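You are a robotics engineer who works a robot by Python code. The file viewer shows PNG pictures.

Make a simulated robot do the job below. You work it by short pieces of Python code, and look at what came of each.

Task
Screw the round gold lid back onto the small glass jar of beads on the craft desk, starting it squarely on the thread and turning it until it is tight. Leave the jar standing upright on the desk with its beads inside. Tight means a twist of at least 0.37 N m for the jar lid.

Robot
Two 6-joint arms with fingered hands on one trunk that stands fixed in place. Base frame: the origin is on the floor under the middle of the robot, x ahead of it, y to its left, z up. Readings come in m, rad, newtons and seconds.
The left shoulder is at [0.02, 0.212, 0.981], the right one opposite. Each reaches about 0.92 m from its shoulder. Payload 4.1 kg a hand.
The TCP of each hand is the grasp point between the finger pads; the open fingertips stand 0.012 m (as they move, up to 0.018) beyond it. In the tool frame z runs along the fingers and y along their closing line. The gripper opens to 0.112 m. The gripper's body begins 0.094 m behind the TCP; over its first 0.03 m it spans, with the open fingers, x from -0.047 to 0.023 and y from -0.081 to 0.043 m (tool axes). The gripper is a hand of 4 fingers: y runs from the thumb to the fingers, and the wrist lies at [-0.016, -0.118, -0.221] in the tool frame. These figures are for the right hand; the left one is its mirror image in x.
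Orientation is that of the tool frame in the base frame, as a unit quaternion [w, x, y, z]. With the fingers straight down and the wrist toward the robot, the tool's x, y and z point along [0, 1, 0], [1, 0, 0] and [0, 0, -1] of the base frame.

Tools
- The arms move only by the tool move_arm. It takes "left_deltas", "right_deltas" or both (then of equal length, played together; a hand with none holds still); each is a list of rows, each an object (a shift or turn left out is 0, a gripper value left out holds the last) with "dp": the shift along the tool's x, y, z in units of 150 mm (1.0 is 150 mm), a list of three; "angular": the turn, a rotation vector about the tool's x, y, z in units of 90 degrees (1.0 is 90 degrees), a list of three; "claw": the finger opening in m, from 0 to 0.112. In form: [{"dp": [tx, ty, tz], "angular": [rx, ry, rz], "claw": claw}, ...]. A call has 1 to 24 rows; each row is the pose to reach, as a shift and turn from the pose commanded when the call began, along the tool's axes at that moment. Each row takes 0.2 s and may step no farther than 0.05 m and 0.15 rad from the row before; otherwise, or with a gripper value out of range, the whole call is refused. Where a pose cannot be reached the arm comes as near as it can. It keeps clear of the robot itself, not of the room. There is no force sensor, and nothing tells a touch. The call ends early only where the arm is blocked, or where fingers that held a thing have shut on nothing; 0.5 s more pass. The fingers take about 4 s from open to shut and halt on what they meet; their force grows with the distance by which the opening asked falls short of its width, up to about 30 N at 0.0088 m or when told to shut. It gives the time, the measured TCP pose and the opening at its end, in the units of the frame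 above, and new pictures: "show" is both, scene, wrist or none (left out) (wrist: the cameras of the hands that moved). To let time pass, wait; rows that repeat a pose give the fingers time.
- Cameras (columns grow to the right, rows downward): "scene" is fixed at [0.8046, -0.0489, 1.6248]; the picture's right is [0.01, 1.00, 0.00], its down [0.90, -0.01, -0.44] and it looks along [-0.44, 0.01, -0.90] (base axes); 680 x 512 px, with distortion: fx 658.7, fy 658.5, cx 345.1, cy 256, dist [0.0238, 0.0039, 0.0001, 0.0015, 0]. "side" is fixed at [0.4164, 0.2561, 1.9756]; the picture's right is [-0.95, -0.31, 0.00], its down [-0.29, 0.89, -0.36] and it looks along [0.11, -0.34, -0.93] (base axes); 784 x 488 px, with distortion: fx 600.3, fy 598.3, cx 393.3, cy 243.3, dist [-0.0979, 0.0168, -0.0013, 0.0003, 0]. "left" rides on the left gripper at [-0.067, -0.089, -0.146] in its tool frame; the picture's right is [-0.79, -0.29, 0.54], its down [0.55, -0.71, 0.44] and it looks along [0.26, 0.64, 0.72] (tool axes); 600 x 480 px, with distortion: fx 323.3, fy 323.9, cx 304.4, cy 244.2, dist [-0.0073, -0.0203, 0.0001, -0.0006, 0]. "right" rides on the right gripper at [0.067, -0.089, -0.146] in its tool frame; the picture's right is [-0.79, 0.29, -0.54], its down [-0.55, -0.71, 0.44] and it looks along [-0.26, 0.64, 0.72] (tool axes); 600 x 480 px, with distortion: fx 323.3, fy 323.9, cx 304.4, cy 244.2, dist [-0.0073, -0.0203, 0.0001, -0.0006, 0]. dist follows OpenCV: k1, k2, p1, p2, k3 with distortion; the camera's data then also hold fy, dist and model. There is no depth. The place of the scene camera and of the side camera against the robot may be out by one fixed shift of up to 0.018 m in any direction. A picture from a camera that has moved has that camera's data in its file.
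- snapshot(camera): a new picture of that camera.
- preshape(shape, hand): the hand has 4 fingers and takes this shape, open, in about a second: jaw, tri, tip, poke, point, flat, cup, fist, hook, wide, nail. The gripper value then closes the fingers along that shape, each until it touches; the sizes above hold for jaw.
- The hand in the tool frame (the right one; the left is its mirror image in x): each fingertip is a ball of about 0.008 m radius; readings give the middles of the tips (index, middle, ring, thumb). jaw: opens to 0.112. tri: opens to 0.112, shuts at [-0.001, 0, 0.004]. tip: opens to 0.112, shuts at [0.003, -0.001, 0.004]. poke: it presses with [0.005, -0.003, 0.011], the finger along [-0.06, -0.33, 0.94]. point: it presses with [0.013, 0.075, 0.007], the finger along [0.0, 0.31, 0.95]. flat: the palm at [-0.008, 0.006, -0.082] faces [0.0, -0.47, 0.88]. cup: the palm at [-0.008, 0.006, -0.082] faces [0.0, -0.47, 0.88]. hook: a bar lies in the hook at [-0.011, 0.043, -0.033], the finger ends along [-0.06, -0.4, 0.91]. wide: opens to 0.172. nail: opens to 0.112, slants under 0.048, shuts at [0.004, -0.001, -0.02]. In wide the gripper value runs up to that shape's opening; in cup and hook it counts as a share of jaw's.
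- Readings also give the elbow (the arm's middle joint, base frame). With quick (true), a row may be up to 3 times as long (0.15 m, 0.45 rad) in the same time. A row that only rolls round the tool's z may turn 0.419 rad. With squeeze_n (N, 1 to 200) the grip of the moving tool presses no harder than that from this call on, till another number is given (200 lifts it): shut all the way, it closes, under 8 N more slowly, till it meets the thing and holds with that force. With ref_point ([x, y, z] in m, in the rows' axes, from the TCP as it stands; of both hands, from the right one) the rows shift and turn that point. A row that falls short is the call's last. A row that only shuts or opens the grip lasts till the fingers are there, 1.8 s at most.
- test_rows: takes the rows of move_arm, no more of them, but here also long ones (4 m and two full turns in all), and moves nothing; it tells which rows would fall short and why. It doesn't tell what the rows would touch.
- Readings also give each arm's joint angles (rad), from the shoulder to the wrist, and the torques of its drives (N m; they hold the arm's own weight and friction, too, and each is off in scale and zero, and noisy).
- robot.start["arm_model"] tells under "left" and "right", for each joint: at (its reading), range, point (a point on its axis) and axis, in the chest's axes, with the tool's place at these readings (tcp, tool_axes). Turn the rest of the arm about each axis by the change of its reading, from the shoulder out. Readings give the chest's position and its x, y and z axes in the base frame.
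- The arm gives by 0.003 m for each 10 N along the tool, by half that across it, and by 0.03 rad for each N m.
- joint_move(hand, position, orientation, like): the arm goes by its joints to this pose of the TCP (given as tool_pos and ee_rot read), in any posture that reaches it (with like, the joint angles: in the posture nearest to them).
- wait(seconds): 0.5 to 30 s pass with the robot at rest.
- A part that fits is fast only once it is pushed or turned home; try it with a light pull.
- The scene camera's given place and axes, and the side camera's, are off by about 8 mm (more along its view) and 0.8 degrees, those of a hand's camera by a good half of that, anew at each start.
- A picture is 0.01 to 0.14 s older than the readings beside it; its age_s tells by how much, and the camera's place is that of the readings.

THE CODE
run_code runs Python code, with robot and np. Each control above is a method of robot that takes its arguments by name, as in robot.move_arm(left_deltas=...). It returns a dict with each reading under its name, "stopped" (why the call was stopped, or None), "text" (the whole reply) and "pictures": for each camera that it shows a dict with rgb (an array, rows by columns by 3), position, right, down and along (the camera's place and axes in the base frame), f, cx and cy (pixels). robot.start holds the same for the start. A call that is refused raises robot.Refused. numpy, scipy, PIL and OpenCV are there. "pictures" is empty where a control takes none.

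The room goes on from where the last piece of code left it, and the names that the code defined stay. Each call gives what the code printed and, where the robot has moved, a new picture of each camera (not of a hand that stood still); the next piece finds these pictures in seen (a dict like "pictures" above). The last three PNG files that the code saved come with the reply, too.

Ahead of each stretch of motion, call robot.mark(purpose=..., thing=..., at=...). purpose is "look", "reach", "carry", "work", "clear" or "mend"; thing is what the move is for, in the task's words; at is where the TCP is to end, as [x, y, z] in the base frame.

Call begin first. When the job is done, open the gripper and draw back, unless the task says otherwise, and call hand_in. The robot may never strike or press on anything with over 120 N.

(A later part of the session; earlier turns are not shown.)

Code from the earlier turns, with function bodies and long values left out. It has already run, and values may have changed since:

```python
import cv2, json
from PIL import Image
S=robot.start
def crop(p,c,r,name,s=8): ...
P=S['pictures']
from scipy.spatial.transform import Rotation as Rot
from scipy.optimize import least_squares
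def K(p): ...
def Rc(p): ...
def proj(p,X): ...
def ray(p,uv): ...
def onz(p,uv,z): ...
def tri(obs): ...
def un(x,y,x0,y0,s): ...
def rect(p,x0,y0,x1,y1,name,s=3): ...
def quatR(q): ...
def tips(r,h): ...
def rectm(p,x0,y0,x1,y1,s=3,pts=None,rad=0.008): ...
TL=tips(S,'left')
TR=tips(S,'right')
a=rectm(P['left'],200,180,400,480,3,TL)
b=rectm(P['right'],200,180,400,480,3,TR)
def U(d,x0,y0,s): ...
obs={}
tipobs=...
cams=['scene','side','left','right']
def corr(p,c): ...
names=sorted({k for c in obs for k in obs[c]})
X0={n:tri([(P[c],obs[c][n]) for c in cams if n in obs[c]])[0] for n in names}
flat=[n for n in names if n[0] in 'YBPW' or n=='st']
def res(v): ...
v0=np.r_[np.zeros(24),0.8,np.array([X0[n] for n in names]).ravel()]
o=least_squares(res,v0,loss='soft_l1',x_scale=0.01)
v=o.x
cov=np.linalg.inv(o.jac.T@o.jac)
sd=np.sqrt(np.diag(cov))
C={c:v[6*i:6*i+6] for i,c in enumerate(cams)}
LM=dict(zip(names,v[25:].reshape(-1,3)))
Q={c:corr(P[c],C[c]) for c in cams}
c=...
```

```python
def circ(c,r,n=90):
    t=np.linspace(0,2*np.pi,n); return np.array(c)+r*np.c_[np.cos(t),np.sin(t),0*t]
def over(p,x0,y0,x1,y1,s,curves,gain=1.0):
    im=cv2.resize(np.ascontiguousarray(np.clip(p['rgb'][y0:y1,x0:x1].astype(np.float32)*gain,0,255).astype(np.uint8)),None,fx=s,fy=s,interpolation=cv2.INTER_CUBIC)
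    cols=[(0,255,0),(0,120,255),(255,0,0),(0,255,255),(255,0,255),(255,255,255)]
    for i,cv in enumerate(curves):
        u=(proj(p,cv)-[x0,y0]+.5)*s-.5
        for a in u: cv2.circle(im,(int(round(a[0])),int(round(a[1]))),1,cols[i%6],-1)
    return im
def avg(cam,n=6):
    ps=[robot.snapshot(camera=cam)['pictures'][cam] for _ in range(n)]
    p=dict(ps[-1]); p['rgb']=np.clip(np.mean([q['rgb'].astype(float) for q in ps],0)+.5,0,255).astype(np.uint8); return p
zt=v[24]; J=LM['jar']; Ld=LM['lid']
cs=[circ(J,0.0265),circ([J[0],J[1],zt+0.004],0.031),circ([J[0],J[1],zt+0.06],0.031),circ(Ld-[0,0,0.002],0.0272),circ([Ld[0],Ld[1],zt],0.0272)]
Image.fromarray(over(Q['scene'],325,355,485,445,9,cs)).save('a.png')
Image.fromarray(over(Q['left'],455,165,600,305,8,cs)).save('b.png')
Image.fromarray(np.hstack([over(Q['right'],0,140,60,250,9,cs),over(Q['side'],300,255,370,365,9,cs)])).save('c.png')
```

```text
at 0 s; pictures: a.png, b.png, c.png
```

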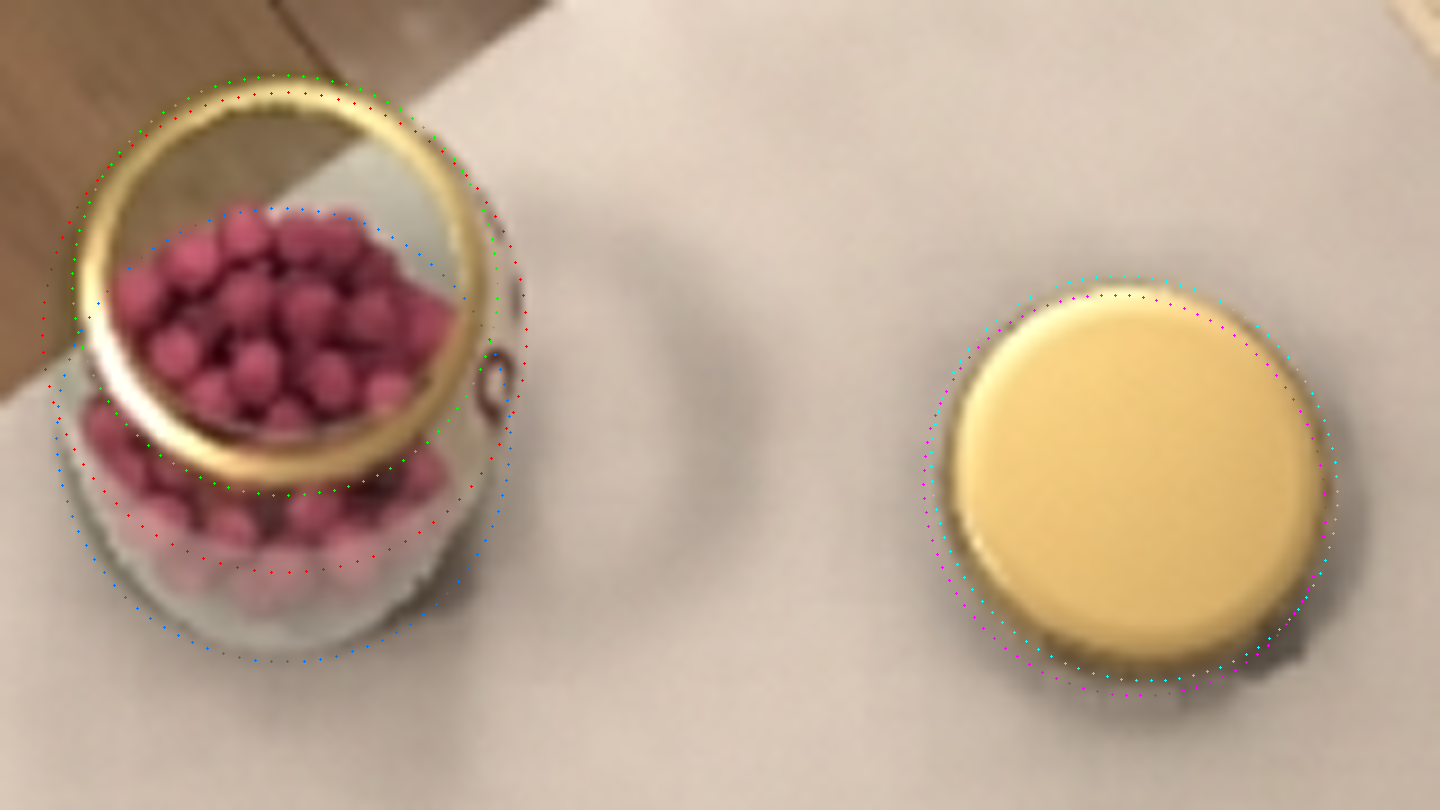

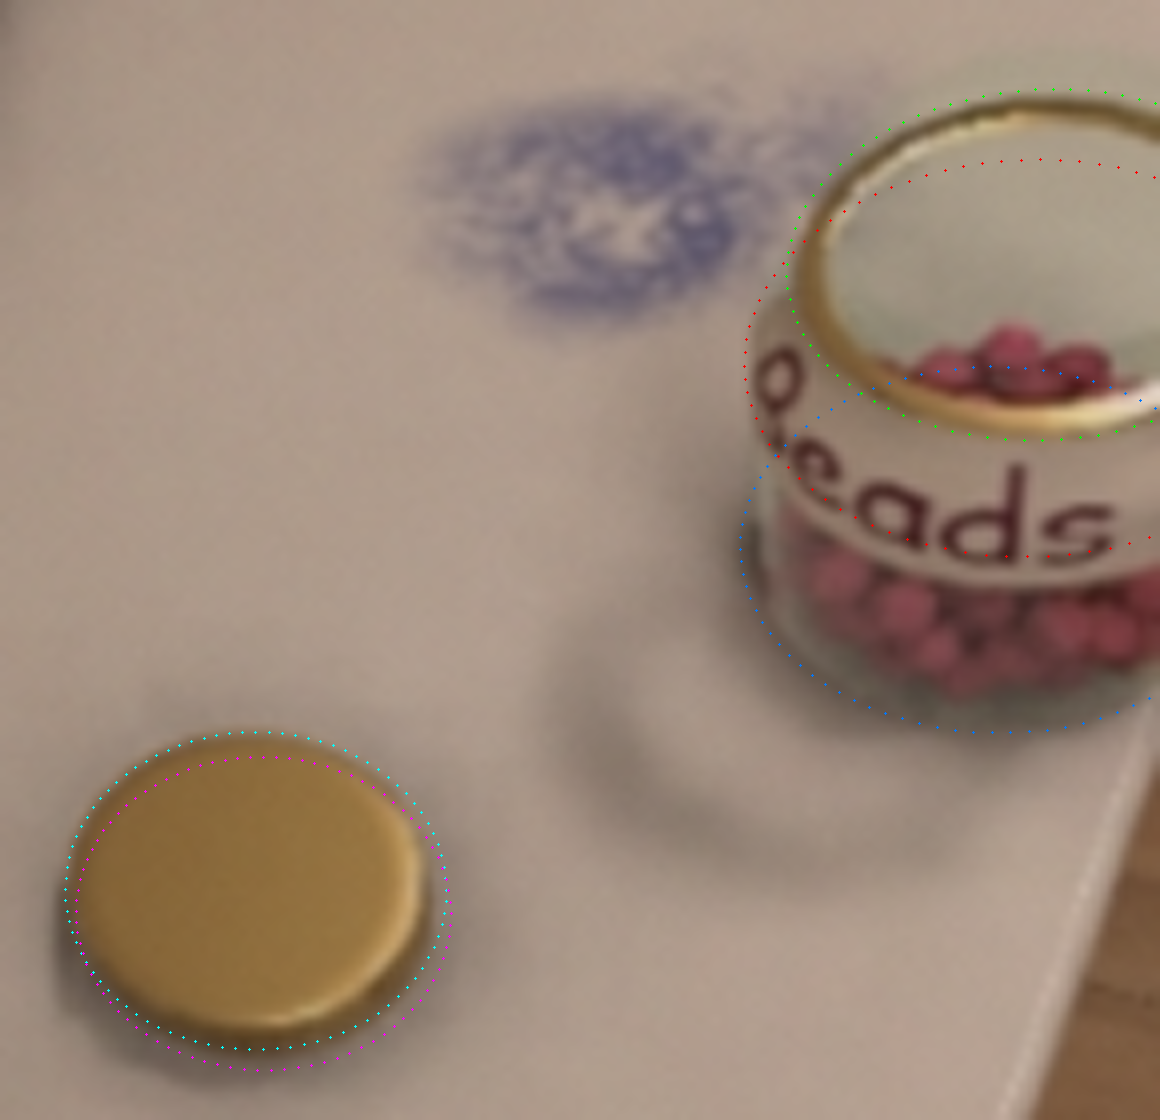

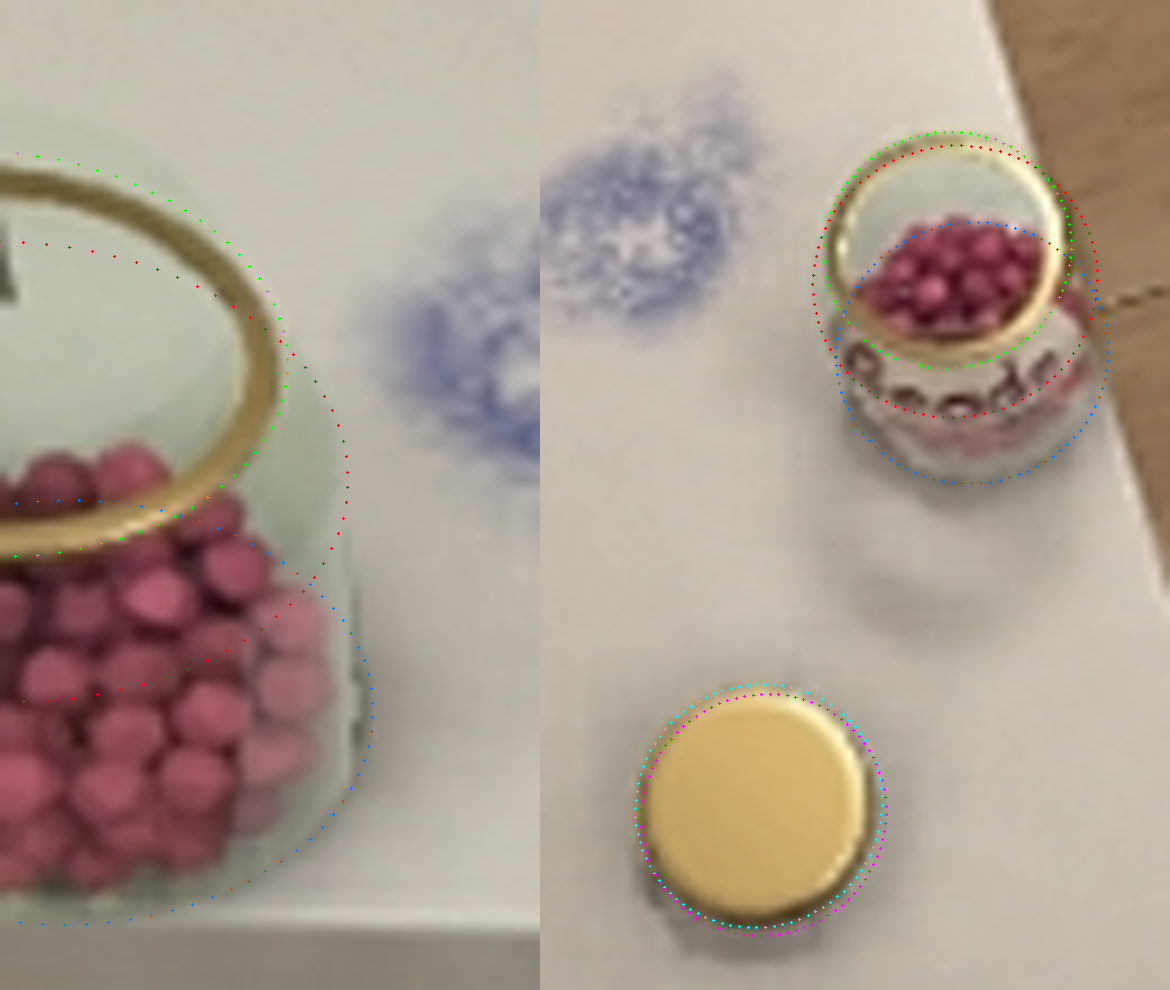

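```python
A={c:corr(avg(c,8),C[c]) for c in cams}
def green(p):
    q=dict(p); im=p['rgb'].astype(float); g=im[...,1]/(im[...,0]+1); m=np.median(g)
    q['rgb']=np.repeat(np.clip(110+(g-m)*1500,0,255)[...,None],3,2).astype(np.uint8); return q
def green(p,m):
    q=dict(p); im=p['rgb'].astype(float); g=im[...,1]/(im[...,0]+1); m=g[m[1],m[0]]
    q['rgb']=np.repeat(np.clip(80+(g-m)*1800,0,255)[...,None],3,2).astype(np.uint8); return q
cs=[circ([J[0],J[1],0.873],0.0235)]
Image.fromarray(np.hstack([over(green(A['right'],(30,140)),0,140,60,250,9,cs),over(green(A['left'],(570,160)),535,155,600,265,9,cs)])).save('a.png')
Image.fromarray(np.hstack([over(A['right'],0,140,60,250,9,[]),over(A['left'],535,155,600,265,9,[],1.3)])).save('b.png')
print(onz(Q['scene'],[un(0,818,320,130,3),un(640,353,320,130,3)],zt))
print(A['left']['position'],Q['left']['position'])
```

```text
[[ 0.6097 -0.083   0.7788]
 [ 0.4003  0.2081  0.7788]]
[0.4495 0.1331 1.23  ] [0.4495 0.1331 1.23  ]
at 0 s; pictures: a.png, b.png
```

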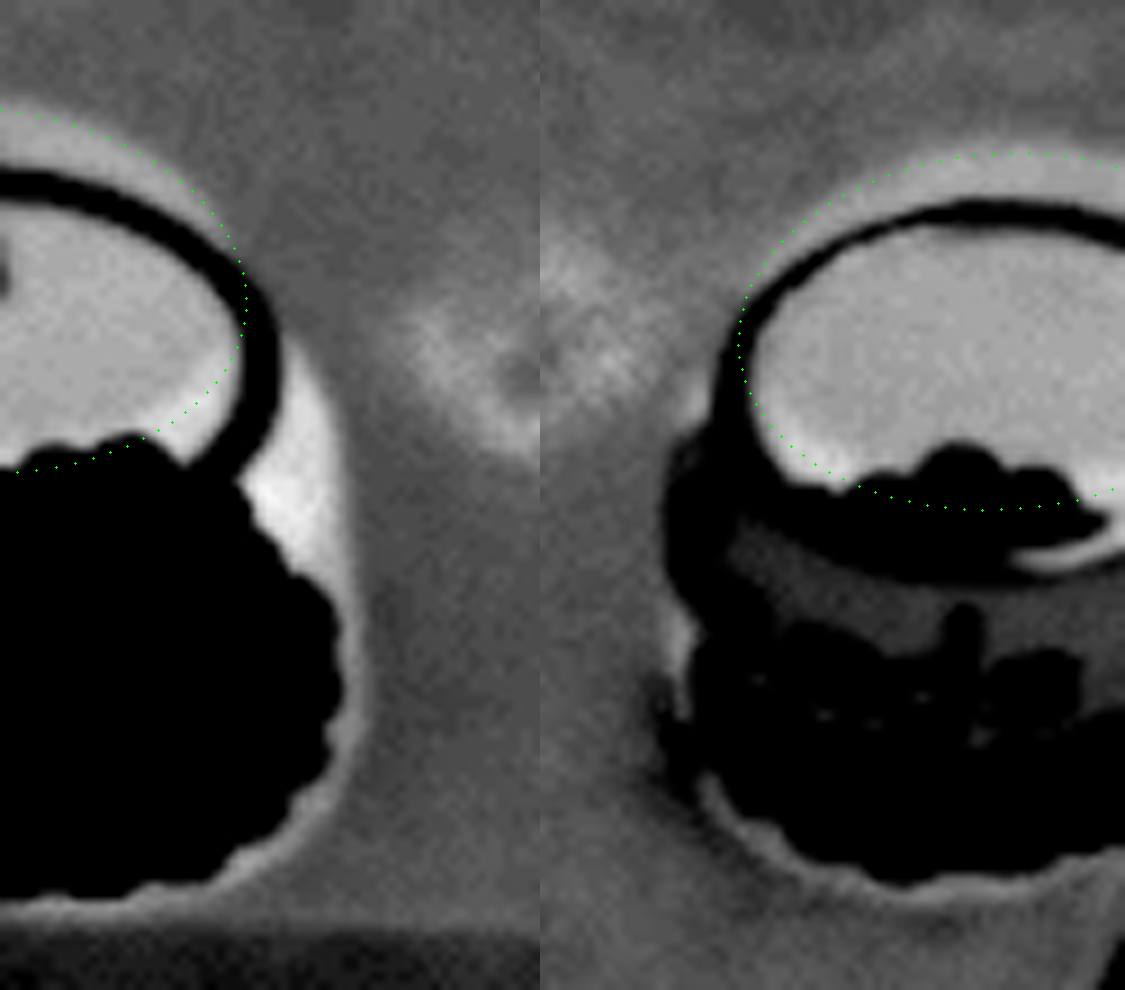

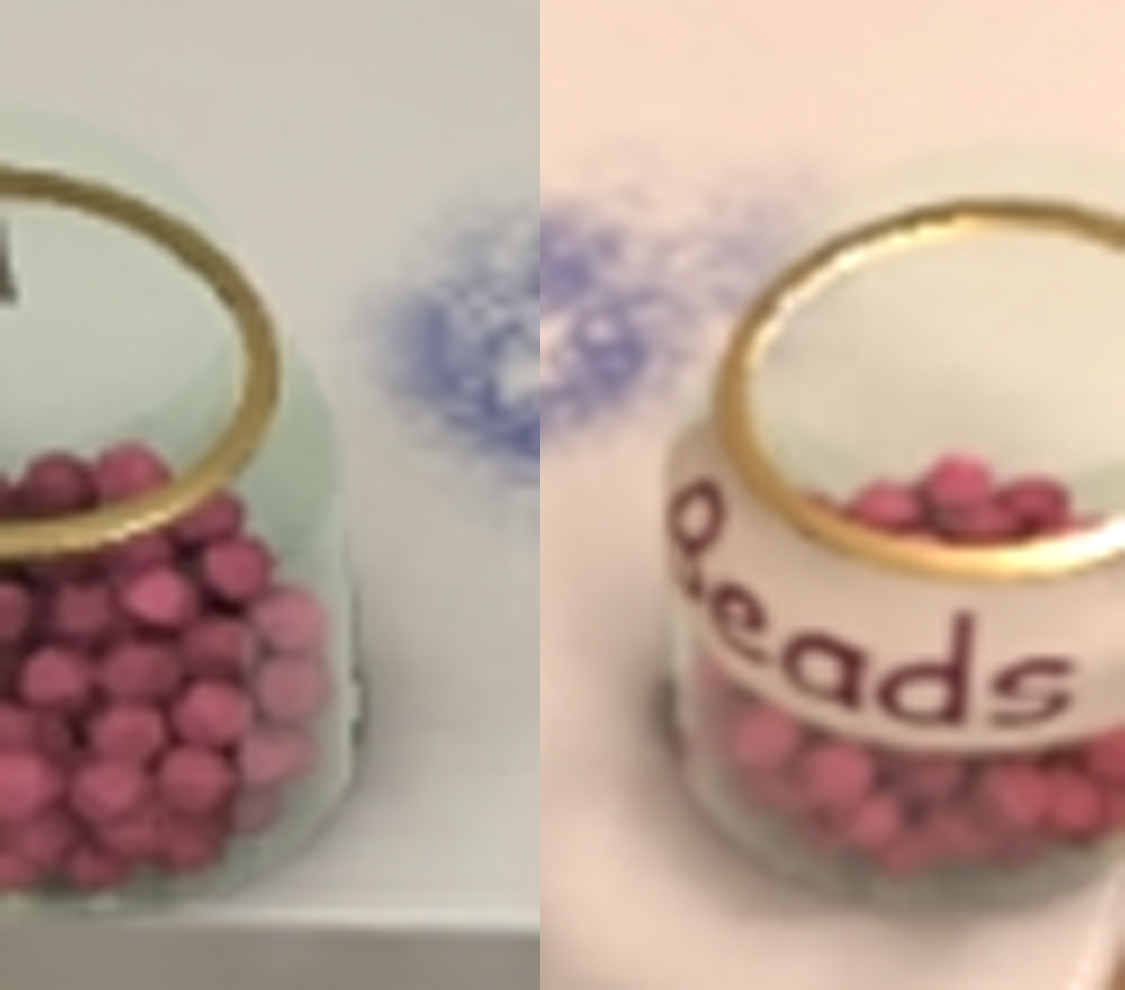

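```python
AM=S['arm_model']; chest=np.array([0,0,0.981])
def fk(h,q):
    m=AM[h]; R=np.eye(3);t=np.zeros(3);pts=[];axs=[]
    for i in range(7):
        a=np.array(m['axis'][i],float);p=np.array(m['point'][i]);pts.append(R@p+t+chest);axs.append(R@a)
        if np.linalg.norm(a)>0:
            Ri=Rot.from_rotvec(a/np.linalg.norm(a)*(q[i]-m['at'][i])).as_matrix()
            t=R@(p-Ri@p)+t;R=R@Ri
    return R@np.array(m['tcp'])+t+chest,R@np.array(m['tool_axes']).T,np.array(pts),np.array(axs)
idx=[0,1,3,4,5,6]
def ik(h,p,R,q0):
    rg=np.array(AM[h]['range'])[idx]
    def full(x):
        q=np.zeros(7);q[idx]=x;return q
    def f(x):
        pp,RR,_,_=fk(h,full(x));return np.r_[pp-p,0.3*Rot.from_matrix(RR@R.T).as_rotvec()]
    o=least_squares(f,np.clip(np.array(q0)[idx],rg[:,0]+1e-4,rg[:,1]-1e-4),bounds=(rg[:,0],rg[:,1]));return full(o.x),np.linalg.norm(o.fun)
def Rdown(psi):
    a=np.radians(psi);y=np.array([np.cos(a),np.sin(a),0]);z=np.array([0,0,-1.]);return np.c_[np.cross(y,z),y,z]
def Rside(phi,pitch=0):
    a=np.radians(phi);b=np.radians(pitch);z=np.array([np.cos(a)*np.cos(b),np.sin(a)*np.cos(b),-np.sin(b)]);y=np.array([np.sin(a),-np.cos(a),0]);return np.c_[np.cross(y,z),y,z]
for rng in (range(0,81,10),range(0,-131,-10)):
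    q=S['left_joint angles']
    for psi in rng:
        q,e=ik('left',np.array([J[0],J[1],0.885]),Rdown(psi),q); pts=fk('left',q)[2]
        print(psi,q.round(2),round(e,4),pts[3].round(2),pts[5].round(2))
print('lid')
q=S['left_joint angles']
for psi in range(0,81,10):
    q,e=ik('left',np.array([Ld[0],Ld[1],0.798]),Rdown(psi),q); print(psi,q.round(2),round(e,4))
from scipy.spatial.transform import Slerp
for phi in (30,40,50,60,70,80):
    q=S['right_joint angles'];p0=np.array(S['right_tool_pos']);R1=Rside(phi);p1=np.array([J[0],J[1],0.825])
    sl=Slerp([0,1],Rot.from_matrix([quatR(S['right_ee_rot']),R1]));mn=9
    for s in np.linspace(0,1,15):
        q,e=ik('right',p0+(p1-R1[:,2]*0.09-p0)*s,sl(s).as_matrix(),q);mn=min(mn,abs(q[5]))
    q,e=ik('right',p1-0.01*R1[:,2],R1,q);pts=fk('right',q)[2]
    print(phi,q.round(2),round(e,4),pts[3].round(2),pts[4].round(2),pts[5].round(2),round(mn,2))
```

```text
0 [-0.53  0.85  0.    1.7  -1.4   0.58  1.63] 0.0 [0.28 0.14 1.24] [ 0.49 -0.02  1.11]
10 [-0.57  0.88  0.    1.66 -1.33  0.71  1.74] 0.0 [0.28 0.13 1.23] [ 0.49 -0.04  1.11]
20 [-0.6   0.93  0.    1.59 -1.25  0.84  1.82] 0.0 [0.28 0.11 1.23] [ 0.49 -0.06  1.11]
30 [-0.63  0.98  0.    1.49 -1.16  0.97  1.9 ] 0.0 [0.29 0.09 1.21] [ 0.5  -0.08  1.11]
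40 [-0.65  1.04  0.    1.37 -1.07  1.11  1.96] 0.0 [0.29 0.07 1.2 ] [ 0.51 -0.1   1.11]
50 [-0.67  1.11  0.    1.23 -0.99  1.25  2.02] 0.0 [0.29 0.05 1.18] [ 0.52 -0.12  1.11]
60 [-0.68  1.19  0.    1.05 -0.92  1.41  2.06] 0.0 [0.3  0.04 1.16] [ 0.54 -0.13  1.11]
70 [-0.68  1.3   0.    0.79 -0.86  1.59  2.09] 0.0 [0.31 0.02 1.12] [ 0.56 -0.14  1.11]
80 [-0.67  1.49  0.    0.38 -0.84  1.82  2.06] 0.0052 [ 0.31 -0.01  1.06] [ 0.57 -0.15  1.11]
0 [-0.53  0.85  0.    1.7  -1.4   0.58  1.63] 0.0 [0.28 0.14 1.24] [ 0.49 -0.02  1.11]
-10 [-0.49  0.83  0.    1.73 -1.42  0.45  1.48] 0.0 [0.28 0.16 1.24] [ 0.5  -0.    1.11]
-20 [-0.46  0.82  0.    1.72 -1.34  0.34  1.24] 0.0 [0.29 0.17 1.24] [0.51 0.02 1.11]
-30 [-0.46  0.82  0.    1.67 -1.01  0.27  0.77] 0.0 [0.29 0.17 1.24] [0.52 0.04 1.11]
-40 [-0.47  0.85  0.    1.51 -0.4   0.33  0.04] 0.0 [0.29 0.16 1.23] [0.53 0.05 1.11]
-50 [-0.45  0.88  0.    1.36 -0.05  0.47 -0.46] 0.0 [0.3  0.16 1.22] [0.55 0.06 1.11]
-60 [-0.42  0.92  0.    1.22  0.13  0.64 -0.78] 0.0 [0.31 0.16 1.21] [0.57 0.07 1.11]
-70 [-0.39  0.97  0.    1.08  0.22  0.81 -1.  ] 0.0 [0.32 0.16 1.19] [0.59 0.08 1.11]
-80 [-0.37  1.04  0.    0.91  0.27  1.   -1.17] 0.0 [0.34 0.15 1.17] [0.61 0.08 1.11]
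-90 [-0.36  1.13  0.    0.71  0.29  1.22 -1.3 ] 0.0 [0.35 0.14 1.14] [0.63 0.08 1.11]
-100 [-0.36  1.28  0.    0.36  0.31  1.51 -1.39] 0.0 [0.36 0.12 1.09] [0.65 0.08 1.11]
-110 [-0.36  1.37  0.    0.16  0.32  1.69 -1.5 ] 0.0132 [0.37 0.1  1.06] [0.65 0.07 1.1 ]
-120 [-0.37  1.37  0.    0.16  0.32  1.76 -1.64] 0.0284 [0.37 0.1  1.06] [0.65 0.07 1.1 ]
-130 [-0.38  1.38  0.    0.16  0.3   1.82 -1.78] 0.0426 [0.37 0.09 1.06] [0.65 0.06 1.1 ]
lid
0 [-0.2   0.85  0.    1.89 -2.06  0.45  2.05] 0.0
10 [-0.25  0.87  0.    1.89 -1.91  0.57  2.11] 0.0
20 [-0.31  0.9   0.    1.86 -1.75  0.68  2.16] 0.0
30 [-0.35  0.93  0.    1.8  -1.59  0.78  2.2 ] 0.0
40 [-0.4   0.97  0.    1.72 -1.44  0.88  2.23] 0.0
50 [-0.43  1.02  0.    1.62 -1.29  0.99  2.26] 0.0
60 [-0.45  1.08  0.    1.5  -1.16  1.11  2.29] 0.0
70 [-0.47  1.14  0.    1.36 -1.04  1.23  2.33] 0.0
80 [-0.47  1.2   0.    1.2  -0.94  1.36  2.36] 0.0
30 [-0.35  0.85  0.    1.64 -1.65  0.59  3.  ] 0.2997 [ 0.31 -0.19  1.22] [ 0.38 -0.14  1.18] [ 0.54 -0.05  1.1 ] 0.05
40 [-0.32  1.26  0.    2.05  0.28 -1.72  1.27] 0.0 [ 0.37 -0.13  1.09] [ 0.39 -0.09  1.01] [ 0.36 -0.1   0.81] 0.03
50 [-0.2   1.21  0.    2.11 -0.01 -1.68  1.23] 0.0 [ 0.37 -0.18  1.1 ] [ 0.39 -0.14  1.01] [ 0.37 -0.14  0.81] 0.01
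60 [ 0.22  1.18  0.    1.92  2.54  1.4  -1.87] 0.0 [ 0.37 -0.32  1.06] [ 0.41 -0.3   0.97] [ 0.39 -0.18  0.81] 0.17
70 [ 0.26  1.16  0.    1.77  2.3   1.24 -1.71] 0.0 [ 0.36 -0.34  1.06] [ 0.42 -0.32  0.98] [ 0.42 -0.22  0.81] 0.3
80 [ 0.27  1.16  0.    1.6   2.04  1.14 -1.48] 0.0 [ 0.36 -0.34  1.06] [ 0.43 -0.33  0.99] [ 0.45 -0.25  0.81] 0.41
at 0 s; pictures: none, as the robot has not moved
```

```python
cmd={'left':[np.array([0.5347,0.2032,1.0788]),Rdown(0)],'right':[np.array([0.5417,-0.2946,1.0715]),Rdown(0)]}
LOG=[]
def rows(h,path):
    p0,R0=cmd[h];out=[]
    for p,R,c in path:
        d={'dp':list(map(float,R0.T@(p-p0)/0.15)),'angular':list(map(float,Rot.from_matrix(R0.T@R).as_rotvec()/(np.pi/2)))}
        if c is not None:d['claw']=float(c)
        out.append(d)
    return out
def rep(r,hs=('left','right')):
    print('t',r['clock'],'stopped',r['stopped'])
    for h in hs:
        print(h,'pos',r[h+'_tool_pos'],'err mm',((np.array(r[h+'_tool_pos'])-cmd[h][0])*1000).round(1),'rot err',Rot.from_matrix(quatR(r[h+'_ee_rot'])@cmd[h][1].T).as_rotvec().round(4),'w',r[h+'_gripper_width'])
        print('   tips',r[h+'_fingertips']);print('   q',r[h+'_joint angles'],'tau',r[h+'_joint torques'])
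def go(left=None,right=None,**kw):
    a={}
    if left:a['left_deltas']=rows('left',left)
    if right:a['right_deltas']=rows('right',right)
    r=robot.move_arm(**a,**kw)
    if left:cmd['left']=[left[-1][0].copy(),left[-1][1].copy()]
    if right:cmd['right']=[right[-1][0].copy(),right[-1][1].copy()]
    LOG.append((r,{h:[cmd[h][0].copy(),cmd[h][1].copy()] for h in cmd}));rep(r)
    if r['stopped']:print(r['text'])
    return r
def test(left=None,right=None):
    a={}
    if left:a['left_deltas']=rows('left',left)
    if right:a['right_deltas']=rows('right',right)
    print(robot.test_rows(**a)['text'])
def ease(n,k=0.6):
    t=np.arange(1,n+1)/n;return (1-k)*t+k*(3*t**2-2*t**3)
def path(h,p1,R1,n,claw=None,via=None,k=0.6):
    p0,R0=cmd[h];p1=np.array(p1,float);sl=Slerp([0,1],Rot.from_matrix([R0,R1]));out=[]
    cp=[p0]+[np.array(w,float) for w in (via or [])]+[p1]
    for s in ease(n,k):
        b=list(cp)
        while len(b)>1:b=[(1-s)*x+s*y for x,y in zip(b[:-1],b[1:])]
        out.append((b[0],sl(s).as_matrix(),claw))
    return out
RR=Rside(70);RL=Rdown(55)
preR=np.array([J[0],J[1],0.834])-0.085*RR[:,2]; preL=np.array([Ld[0],Ld[1],0.845])
pl=path('left',preL,RL,20,0.074,via=[preL+[0,0,0.08]]);pr=path('right',preR,RR,20,None,via=[preR-0.06*RR[:,2]+[0,0,0.04]])
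test(pl,pr)
robot.mark(purpose='reach',thing='gold lid and jar of beads',at=[float(Ld[0]),float(Ld[1]),0.798])
r=robot.preshape(shape='tri',hand='left');r=robot.preshape(shape='tri',hand='right');rep(r)
```

```text
every row is in reach
left fingertips at the last pose, as now bent (base frame): [[0.666, 0.121, 0.841], [0.648, 0.135, 0.841], [0.629, 0.148, 0.845], [0.583, 0.024, 0.843]]
right fingertips at the last pose, as now bent (base frame): [[0.643, -0.136, 0.846], [0.644, -0.137, 0.823], [0.642, -0.14, 0.8], [0.523, -0.095, 0.834]]
t 1.8 stopped None
left pos [0.5343, 0.2031, 1.0785] err mm [-0.4 -0.1 -0.3] rot err [ 0.      0.     -0.0042] w 0.1118
   tips [[-0.0115, 0.0621, 0.0038], [0.0103, 0.0648, 0.0043], [0.0268, -0.0207, -0.045], [0.0, -0.0638, 0.0024]]
   q [-0.36, 0.229, 0.0, 1.798, -0.784, 0.723, 0.742] tau [-6.54, -15.5, 0.39, -6.06, -0.99, -0.89, -0.1]
right pos [0.5418, -0.294, 1.0711] err mm [ 0.1  0.6 -0.4] rot err [0. 0. 0.] w 0.1118
   tips [[0.0123, 0.0623, 0.0041], [-0.0107, 0.0633, 0.0043], [-0.0269, -0.0195, -0.0383], [-0.0002, -0.0638, 0.0018]]
   q [-0.159, 0.206, 0.0, 1.719, -0.62, 0.681, 0.422] tau [-4.84, -11.31, -0.27, -6.61, -1.0, -0.91, -0.08]
at 2 s; pictures: scene, side
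```

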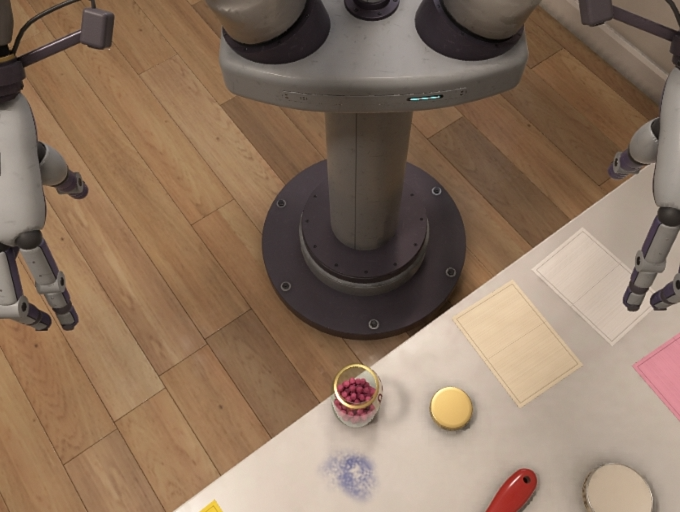

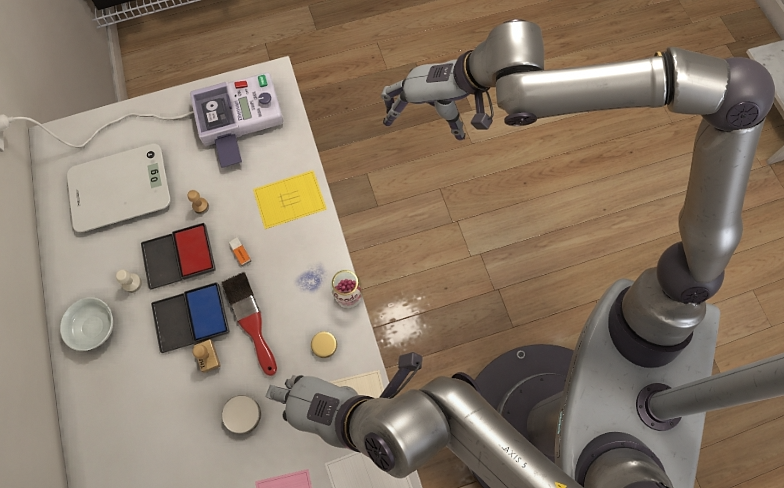

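```python
robot.mark(purpose='reach',thing='gold lid and jar of beads',at=[float(x) for x in preL])
r=go(pl,pr)
A1={c:avg(c,6) for c in cams}; r1=r
```

```text
t 6.2 stopped None
left pos [0.6199, 0.0759, 0.8444] err mm [-0.2 -0.4 -0.6] rot err [-0.0013  0.0025 -0.0048] w 0.0742
   tips [[-0.0106, 0.0441, 0.0049], [0.0104, 0.0451, 0.0048], [0.0268, -0.0207, -0.045], [-0.0004, -0.0451, 0.003]]
   q [-0.476, 0.981, 0.0, 1.532, -1.145, 1.096, 2.173] tau [-9.57, -29.04, 0.55, -4.76, -1.14, 0.28, -0.11]
right pos [0.5816, -0.1176, 0.836] err mm [-0.7  0.4  2. ] rot err [-0.0031 -0.0005  0.0022] w 0.1118
   tips [[0.0123, 0.0623, 0.0041], [-0.0107, 0.0633, 0.0043], [-0.0258, -0.0215, -0.0447], [-0.0002, -0.0638, 0.0018]]
   q [0.407, 1.061, 0.0, 1.838, 2.133, 1.246, -1.662] tau [-6.45, -19.04, -0.32, -1.48, 0.29, 1.65, -0.23]
at 6 s; pictures: scene, right, left, side
```

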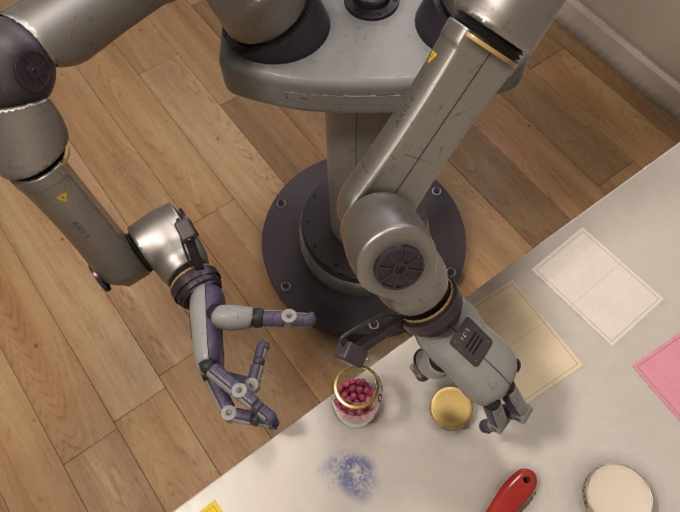

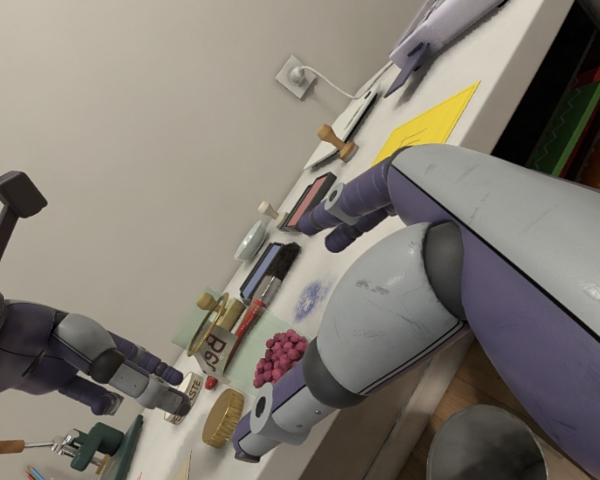

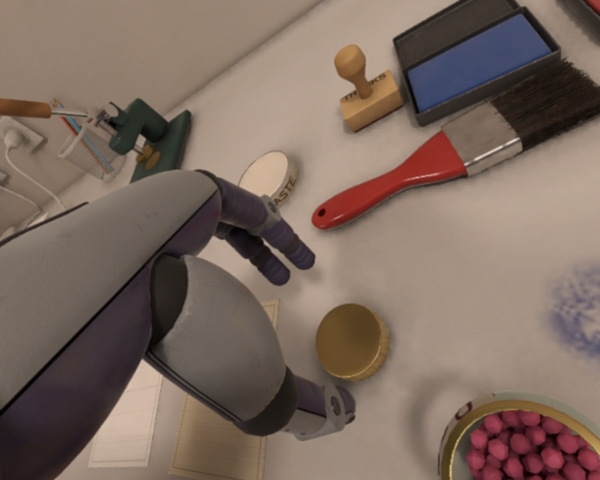

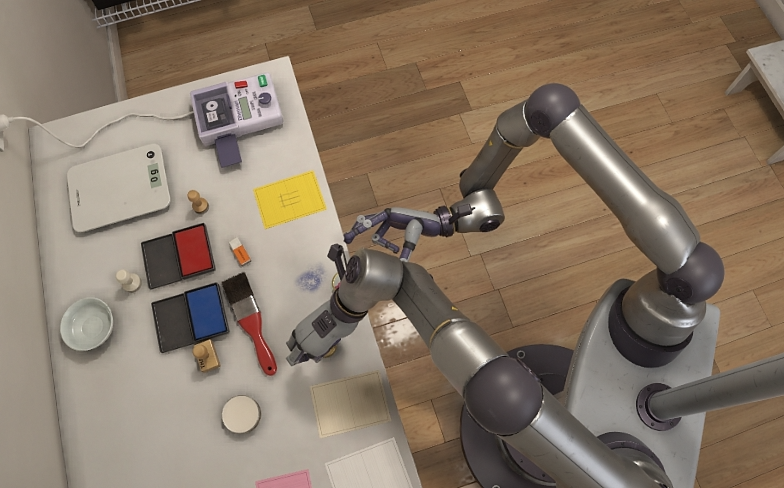

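```python
Q1={c:corr(A1[c],C[c]) for c in cams}
def ball(p,X,r=0.008,n=30):
    d=X-p['position'];d/=np.linalg.norm(d);a=np.cross(d,[0.3,0.2,1]);a/=np.linalg.norm(a);b=np.cross(d,a);t=np.linspace(0,2*np.pi,n)
    return X+r*(np.outer(np.cos(t),a)+np.outer(np.sin(t),b))
def balls(p,r):return np.vstack([ball(p,X) for X in np.vstack([tips(r,'left'),tips(r,'right')])])
cs=[circ([J[0],J[1],0.861],0.0258),circ([J[0],J[1],0.875],0.023),np.array(list(LM.values())),circ(Ld-[0,0,0.001],0.026),circ([Ld[0],Ld[1],zt],0.026)]
Image.fromarray(over(Q1['right'],140,270,340,480,6,cs+[balls(Q1['right'],r1)],1.15)).save('a.png')
Image.fromarray(over(Q1['left'],240,190,600,480,4,cs+[balls(Q1['left'],r1)],1.4)).save('b.png')
Image.fromarray(over(Q1['scene'],180,290,540,450,4,cs+[balls(Q1['scene'],r1)])).save('c.png')
```

```text
at 6 s; pictures: a.png, b.png, c.png
```

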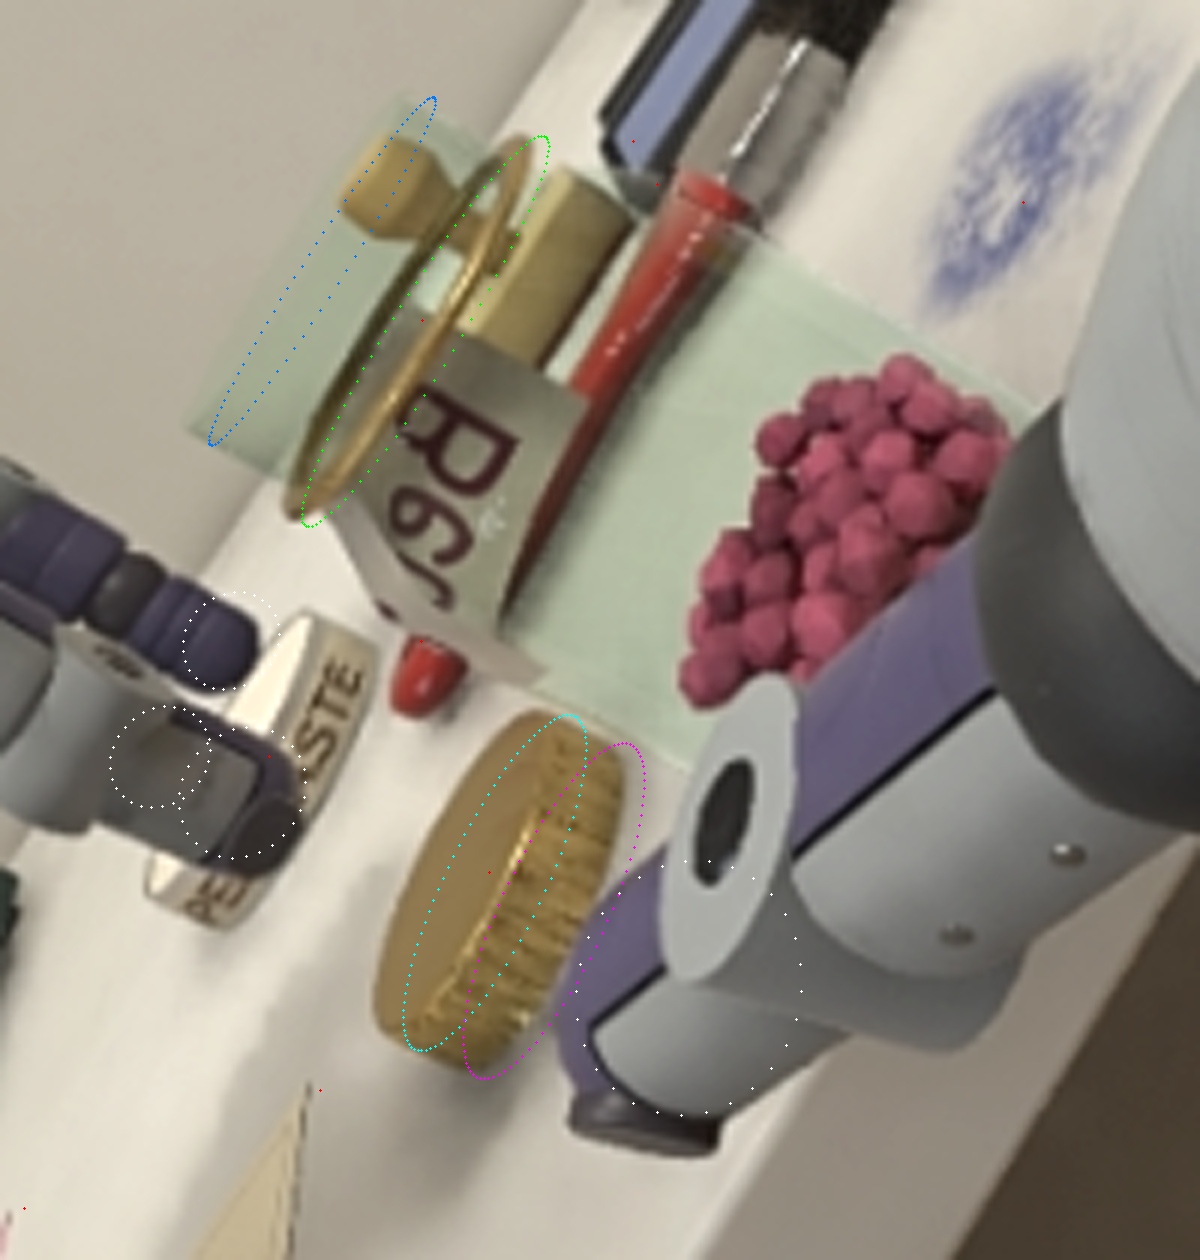

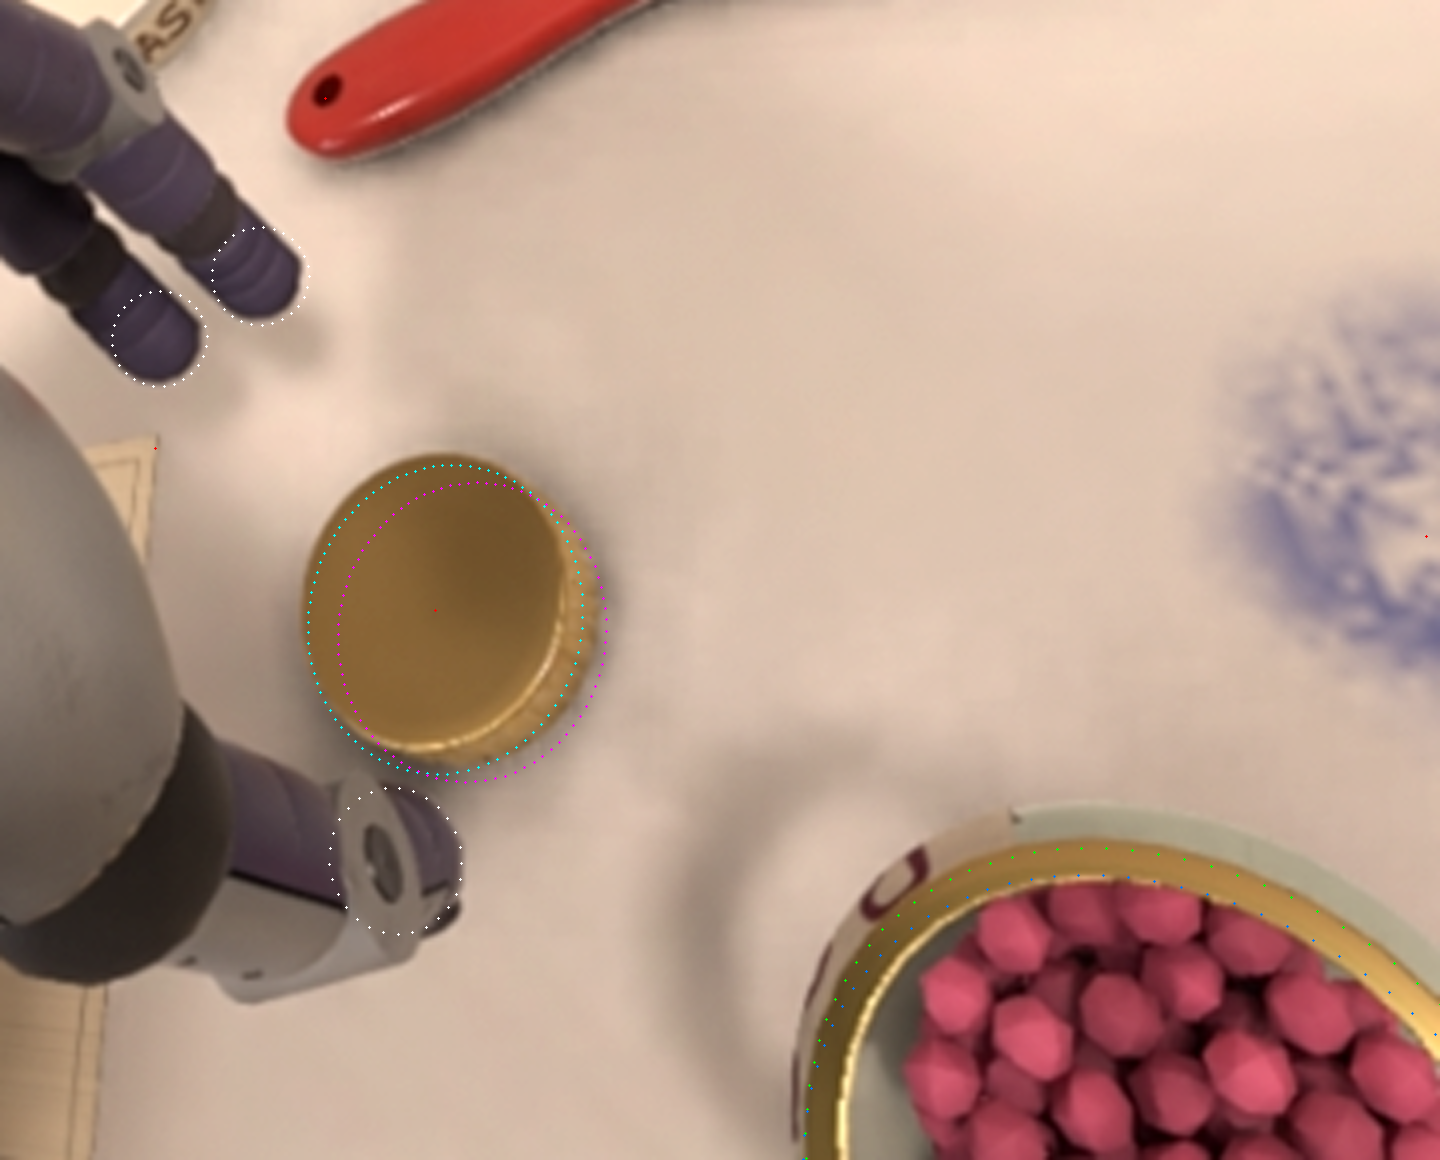

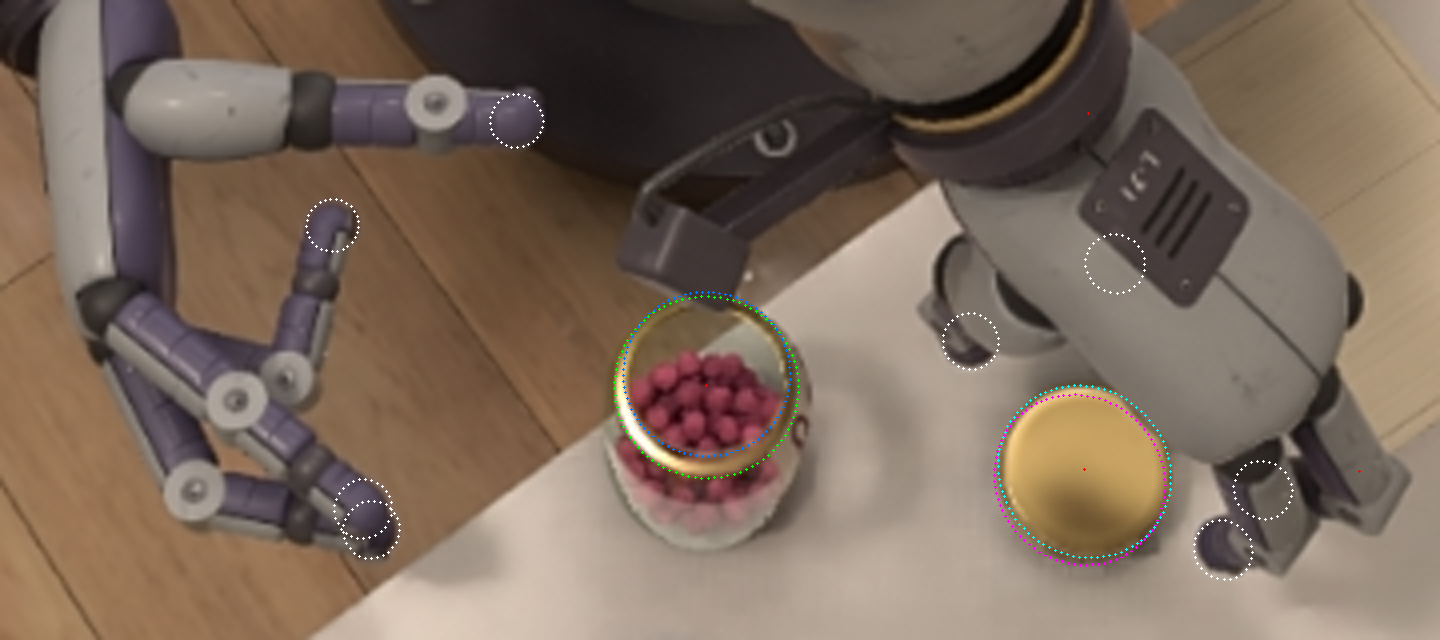

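```python
LMa=np.array(list(LM.values()))
Image.fromarray(np.hstack([over(Q1['left'],390,0,600,160,5,[LMa],1.4),over(Q1['left'],70,320,200,480,5,[LMa],1.4)])).save('a.png')
Image.fromarray(over(Q1['right'],225,60,505,320,5,[LMa],1.15)).save('b.png')
for n in LM: print(n,proj(Q1['left'],LM[n])[0].round(1),proj(Q1['right'],LM[n])[0].round(1))
for h in('left','right'):
    for rr,pp in((S,P),(r1,A1)):
        R=quatR(rr[h+'_ee_rot']);print(h,R.T@(pp[h]['position']-rr[h+'_tool_pos']),Rot.from_matrix(Rc(pp[h])@R).as_rotvec())
        pf,Rf,_,_=fk(h,rr[h+'_joint angles']);print('  fk',pf,rr[h+'_tool_pos'],Rot.from_matrix(Rf@R.T).as_rotvec())
```

```text
B1 [278.4 301.7] [193.  451.2]
B2 [262.1 493.2] [180.  583.8]
B3 [169.5 474.2] [123.1 650.1]
B4 [201.3 315. ] [143.  524.6]
L1 [407.7  75.3] [245.1 293. ]
L2 [521.6  15.8] [277.  244.2]
L3 [551.9  54.7] [284.6 246.2]
L4 [420.3 114.7] [249.1 300.3]
P1 [195.5 220. ] [143.7 471. ]
P2 [177.3 292.3] [126.4 532.9]
R1 [573.3  -8.7] [289.2 225.2]
R2 [647.6 -23.6] [319.  179.4]
R3 [645.1  39.1] [331.2 174.3]
R4 [611.4  29.2] [297.9 225.2]
W1 [172.  319.7] [121.  556.3]
Y1 [679.7 167.6] [357.4 191.7]
Y2 [-6421.8  1906.6] [396.4 128.7]
Y3 [-67922031.  -5291715.] [484.8  79.3]
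Y4 [-16737.6  -3457.9] [433.  169.1]
bh [320.8 214.1] [209.8 376.4]
jar [529.4 494.1] [209.8 322.9]
lid [348.3 342.2] [221.1 415. ]
sb [-13699.1   9528.8] [370.2  94.1]
sl [265.1 181.6] [184.5 395.6]
st [596.1 323.7] [310.1 303.2]
left [-0.0669 -0.0884 -0.1469] [0.6088 0.8224 2.47  ]
  fk [0.535  0.2031 1.079 ] [0.5343, 0.2031, 1.0784] [-0.0009  0.0005  0.0033]
left [-0.0669 -0.0894 -0.1482] [0.6064 0.8212 2.4654]
  fk [0.6199 0.0757 0.8451] [0.6199, 0.0759, 0.8444] [-0.0029  0.     -0.001 ]
right [ 0.0664 -0.0895 -0.1469] [ 0.6082 -0.825  -2.4638]
  fk [ 0.5415 -0.2956  1.072 ] [0.5418, -0.294, 1.0711] [-0.0007 -0.0003  0.0007]
right [ 0.067  -0.0897 -0.1465] [ 0.609  -0.8223 -2.4664]
  fk [ 0.5815 -0.1183  0.8351] [0.5816, -0.1176, 0.836] [ 0.0001  0.0002 -0.0012]
at 6 s; pictures: a.png, b.png
```

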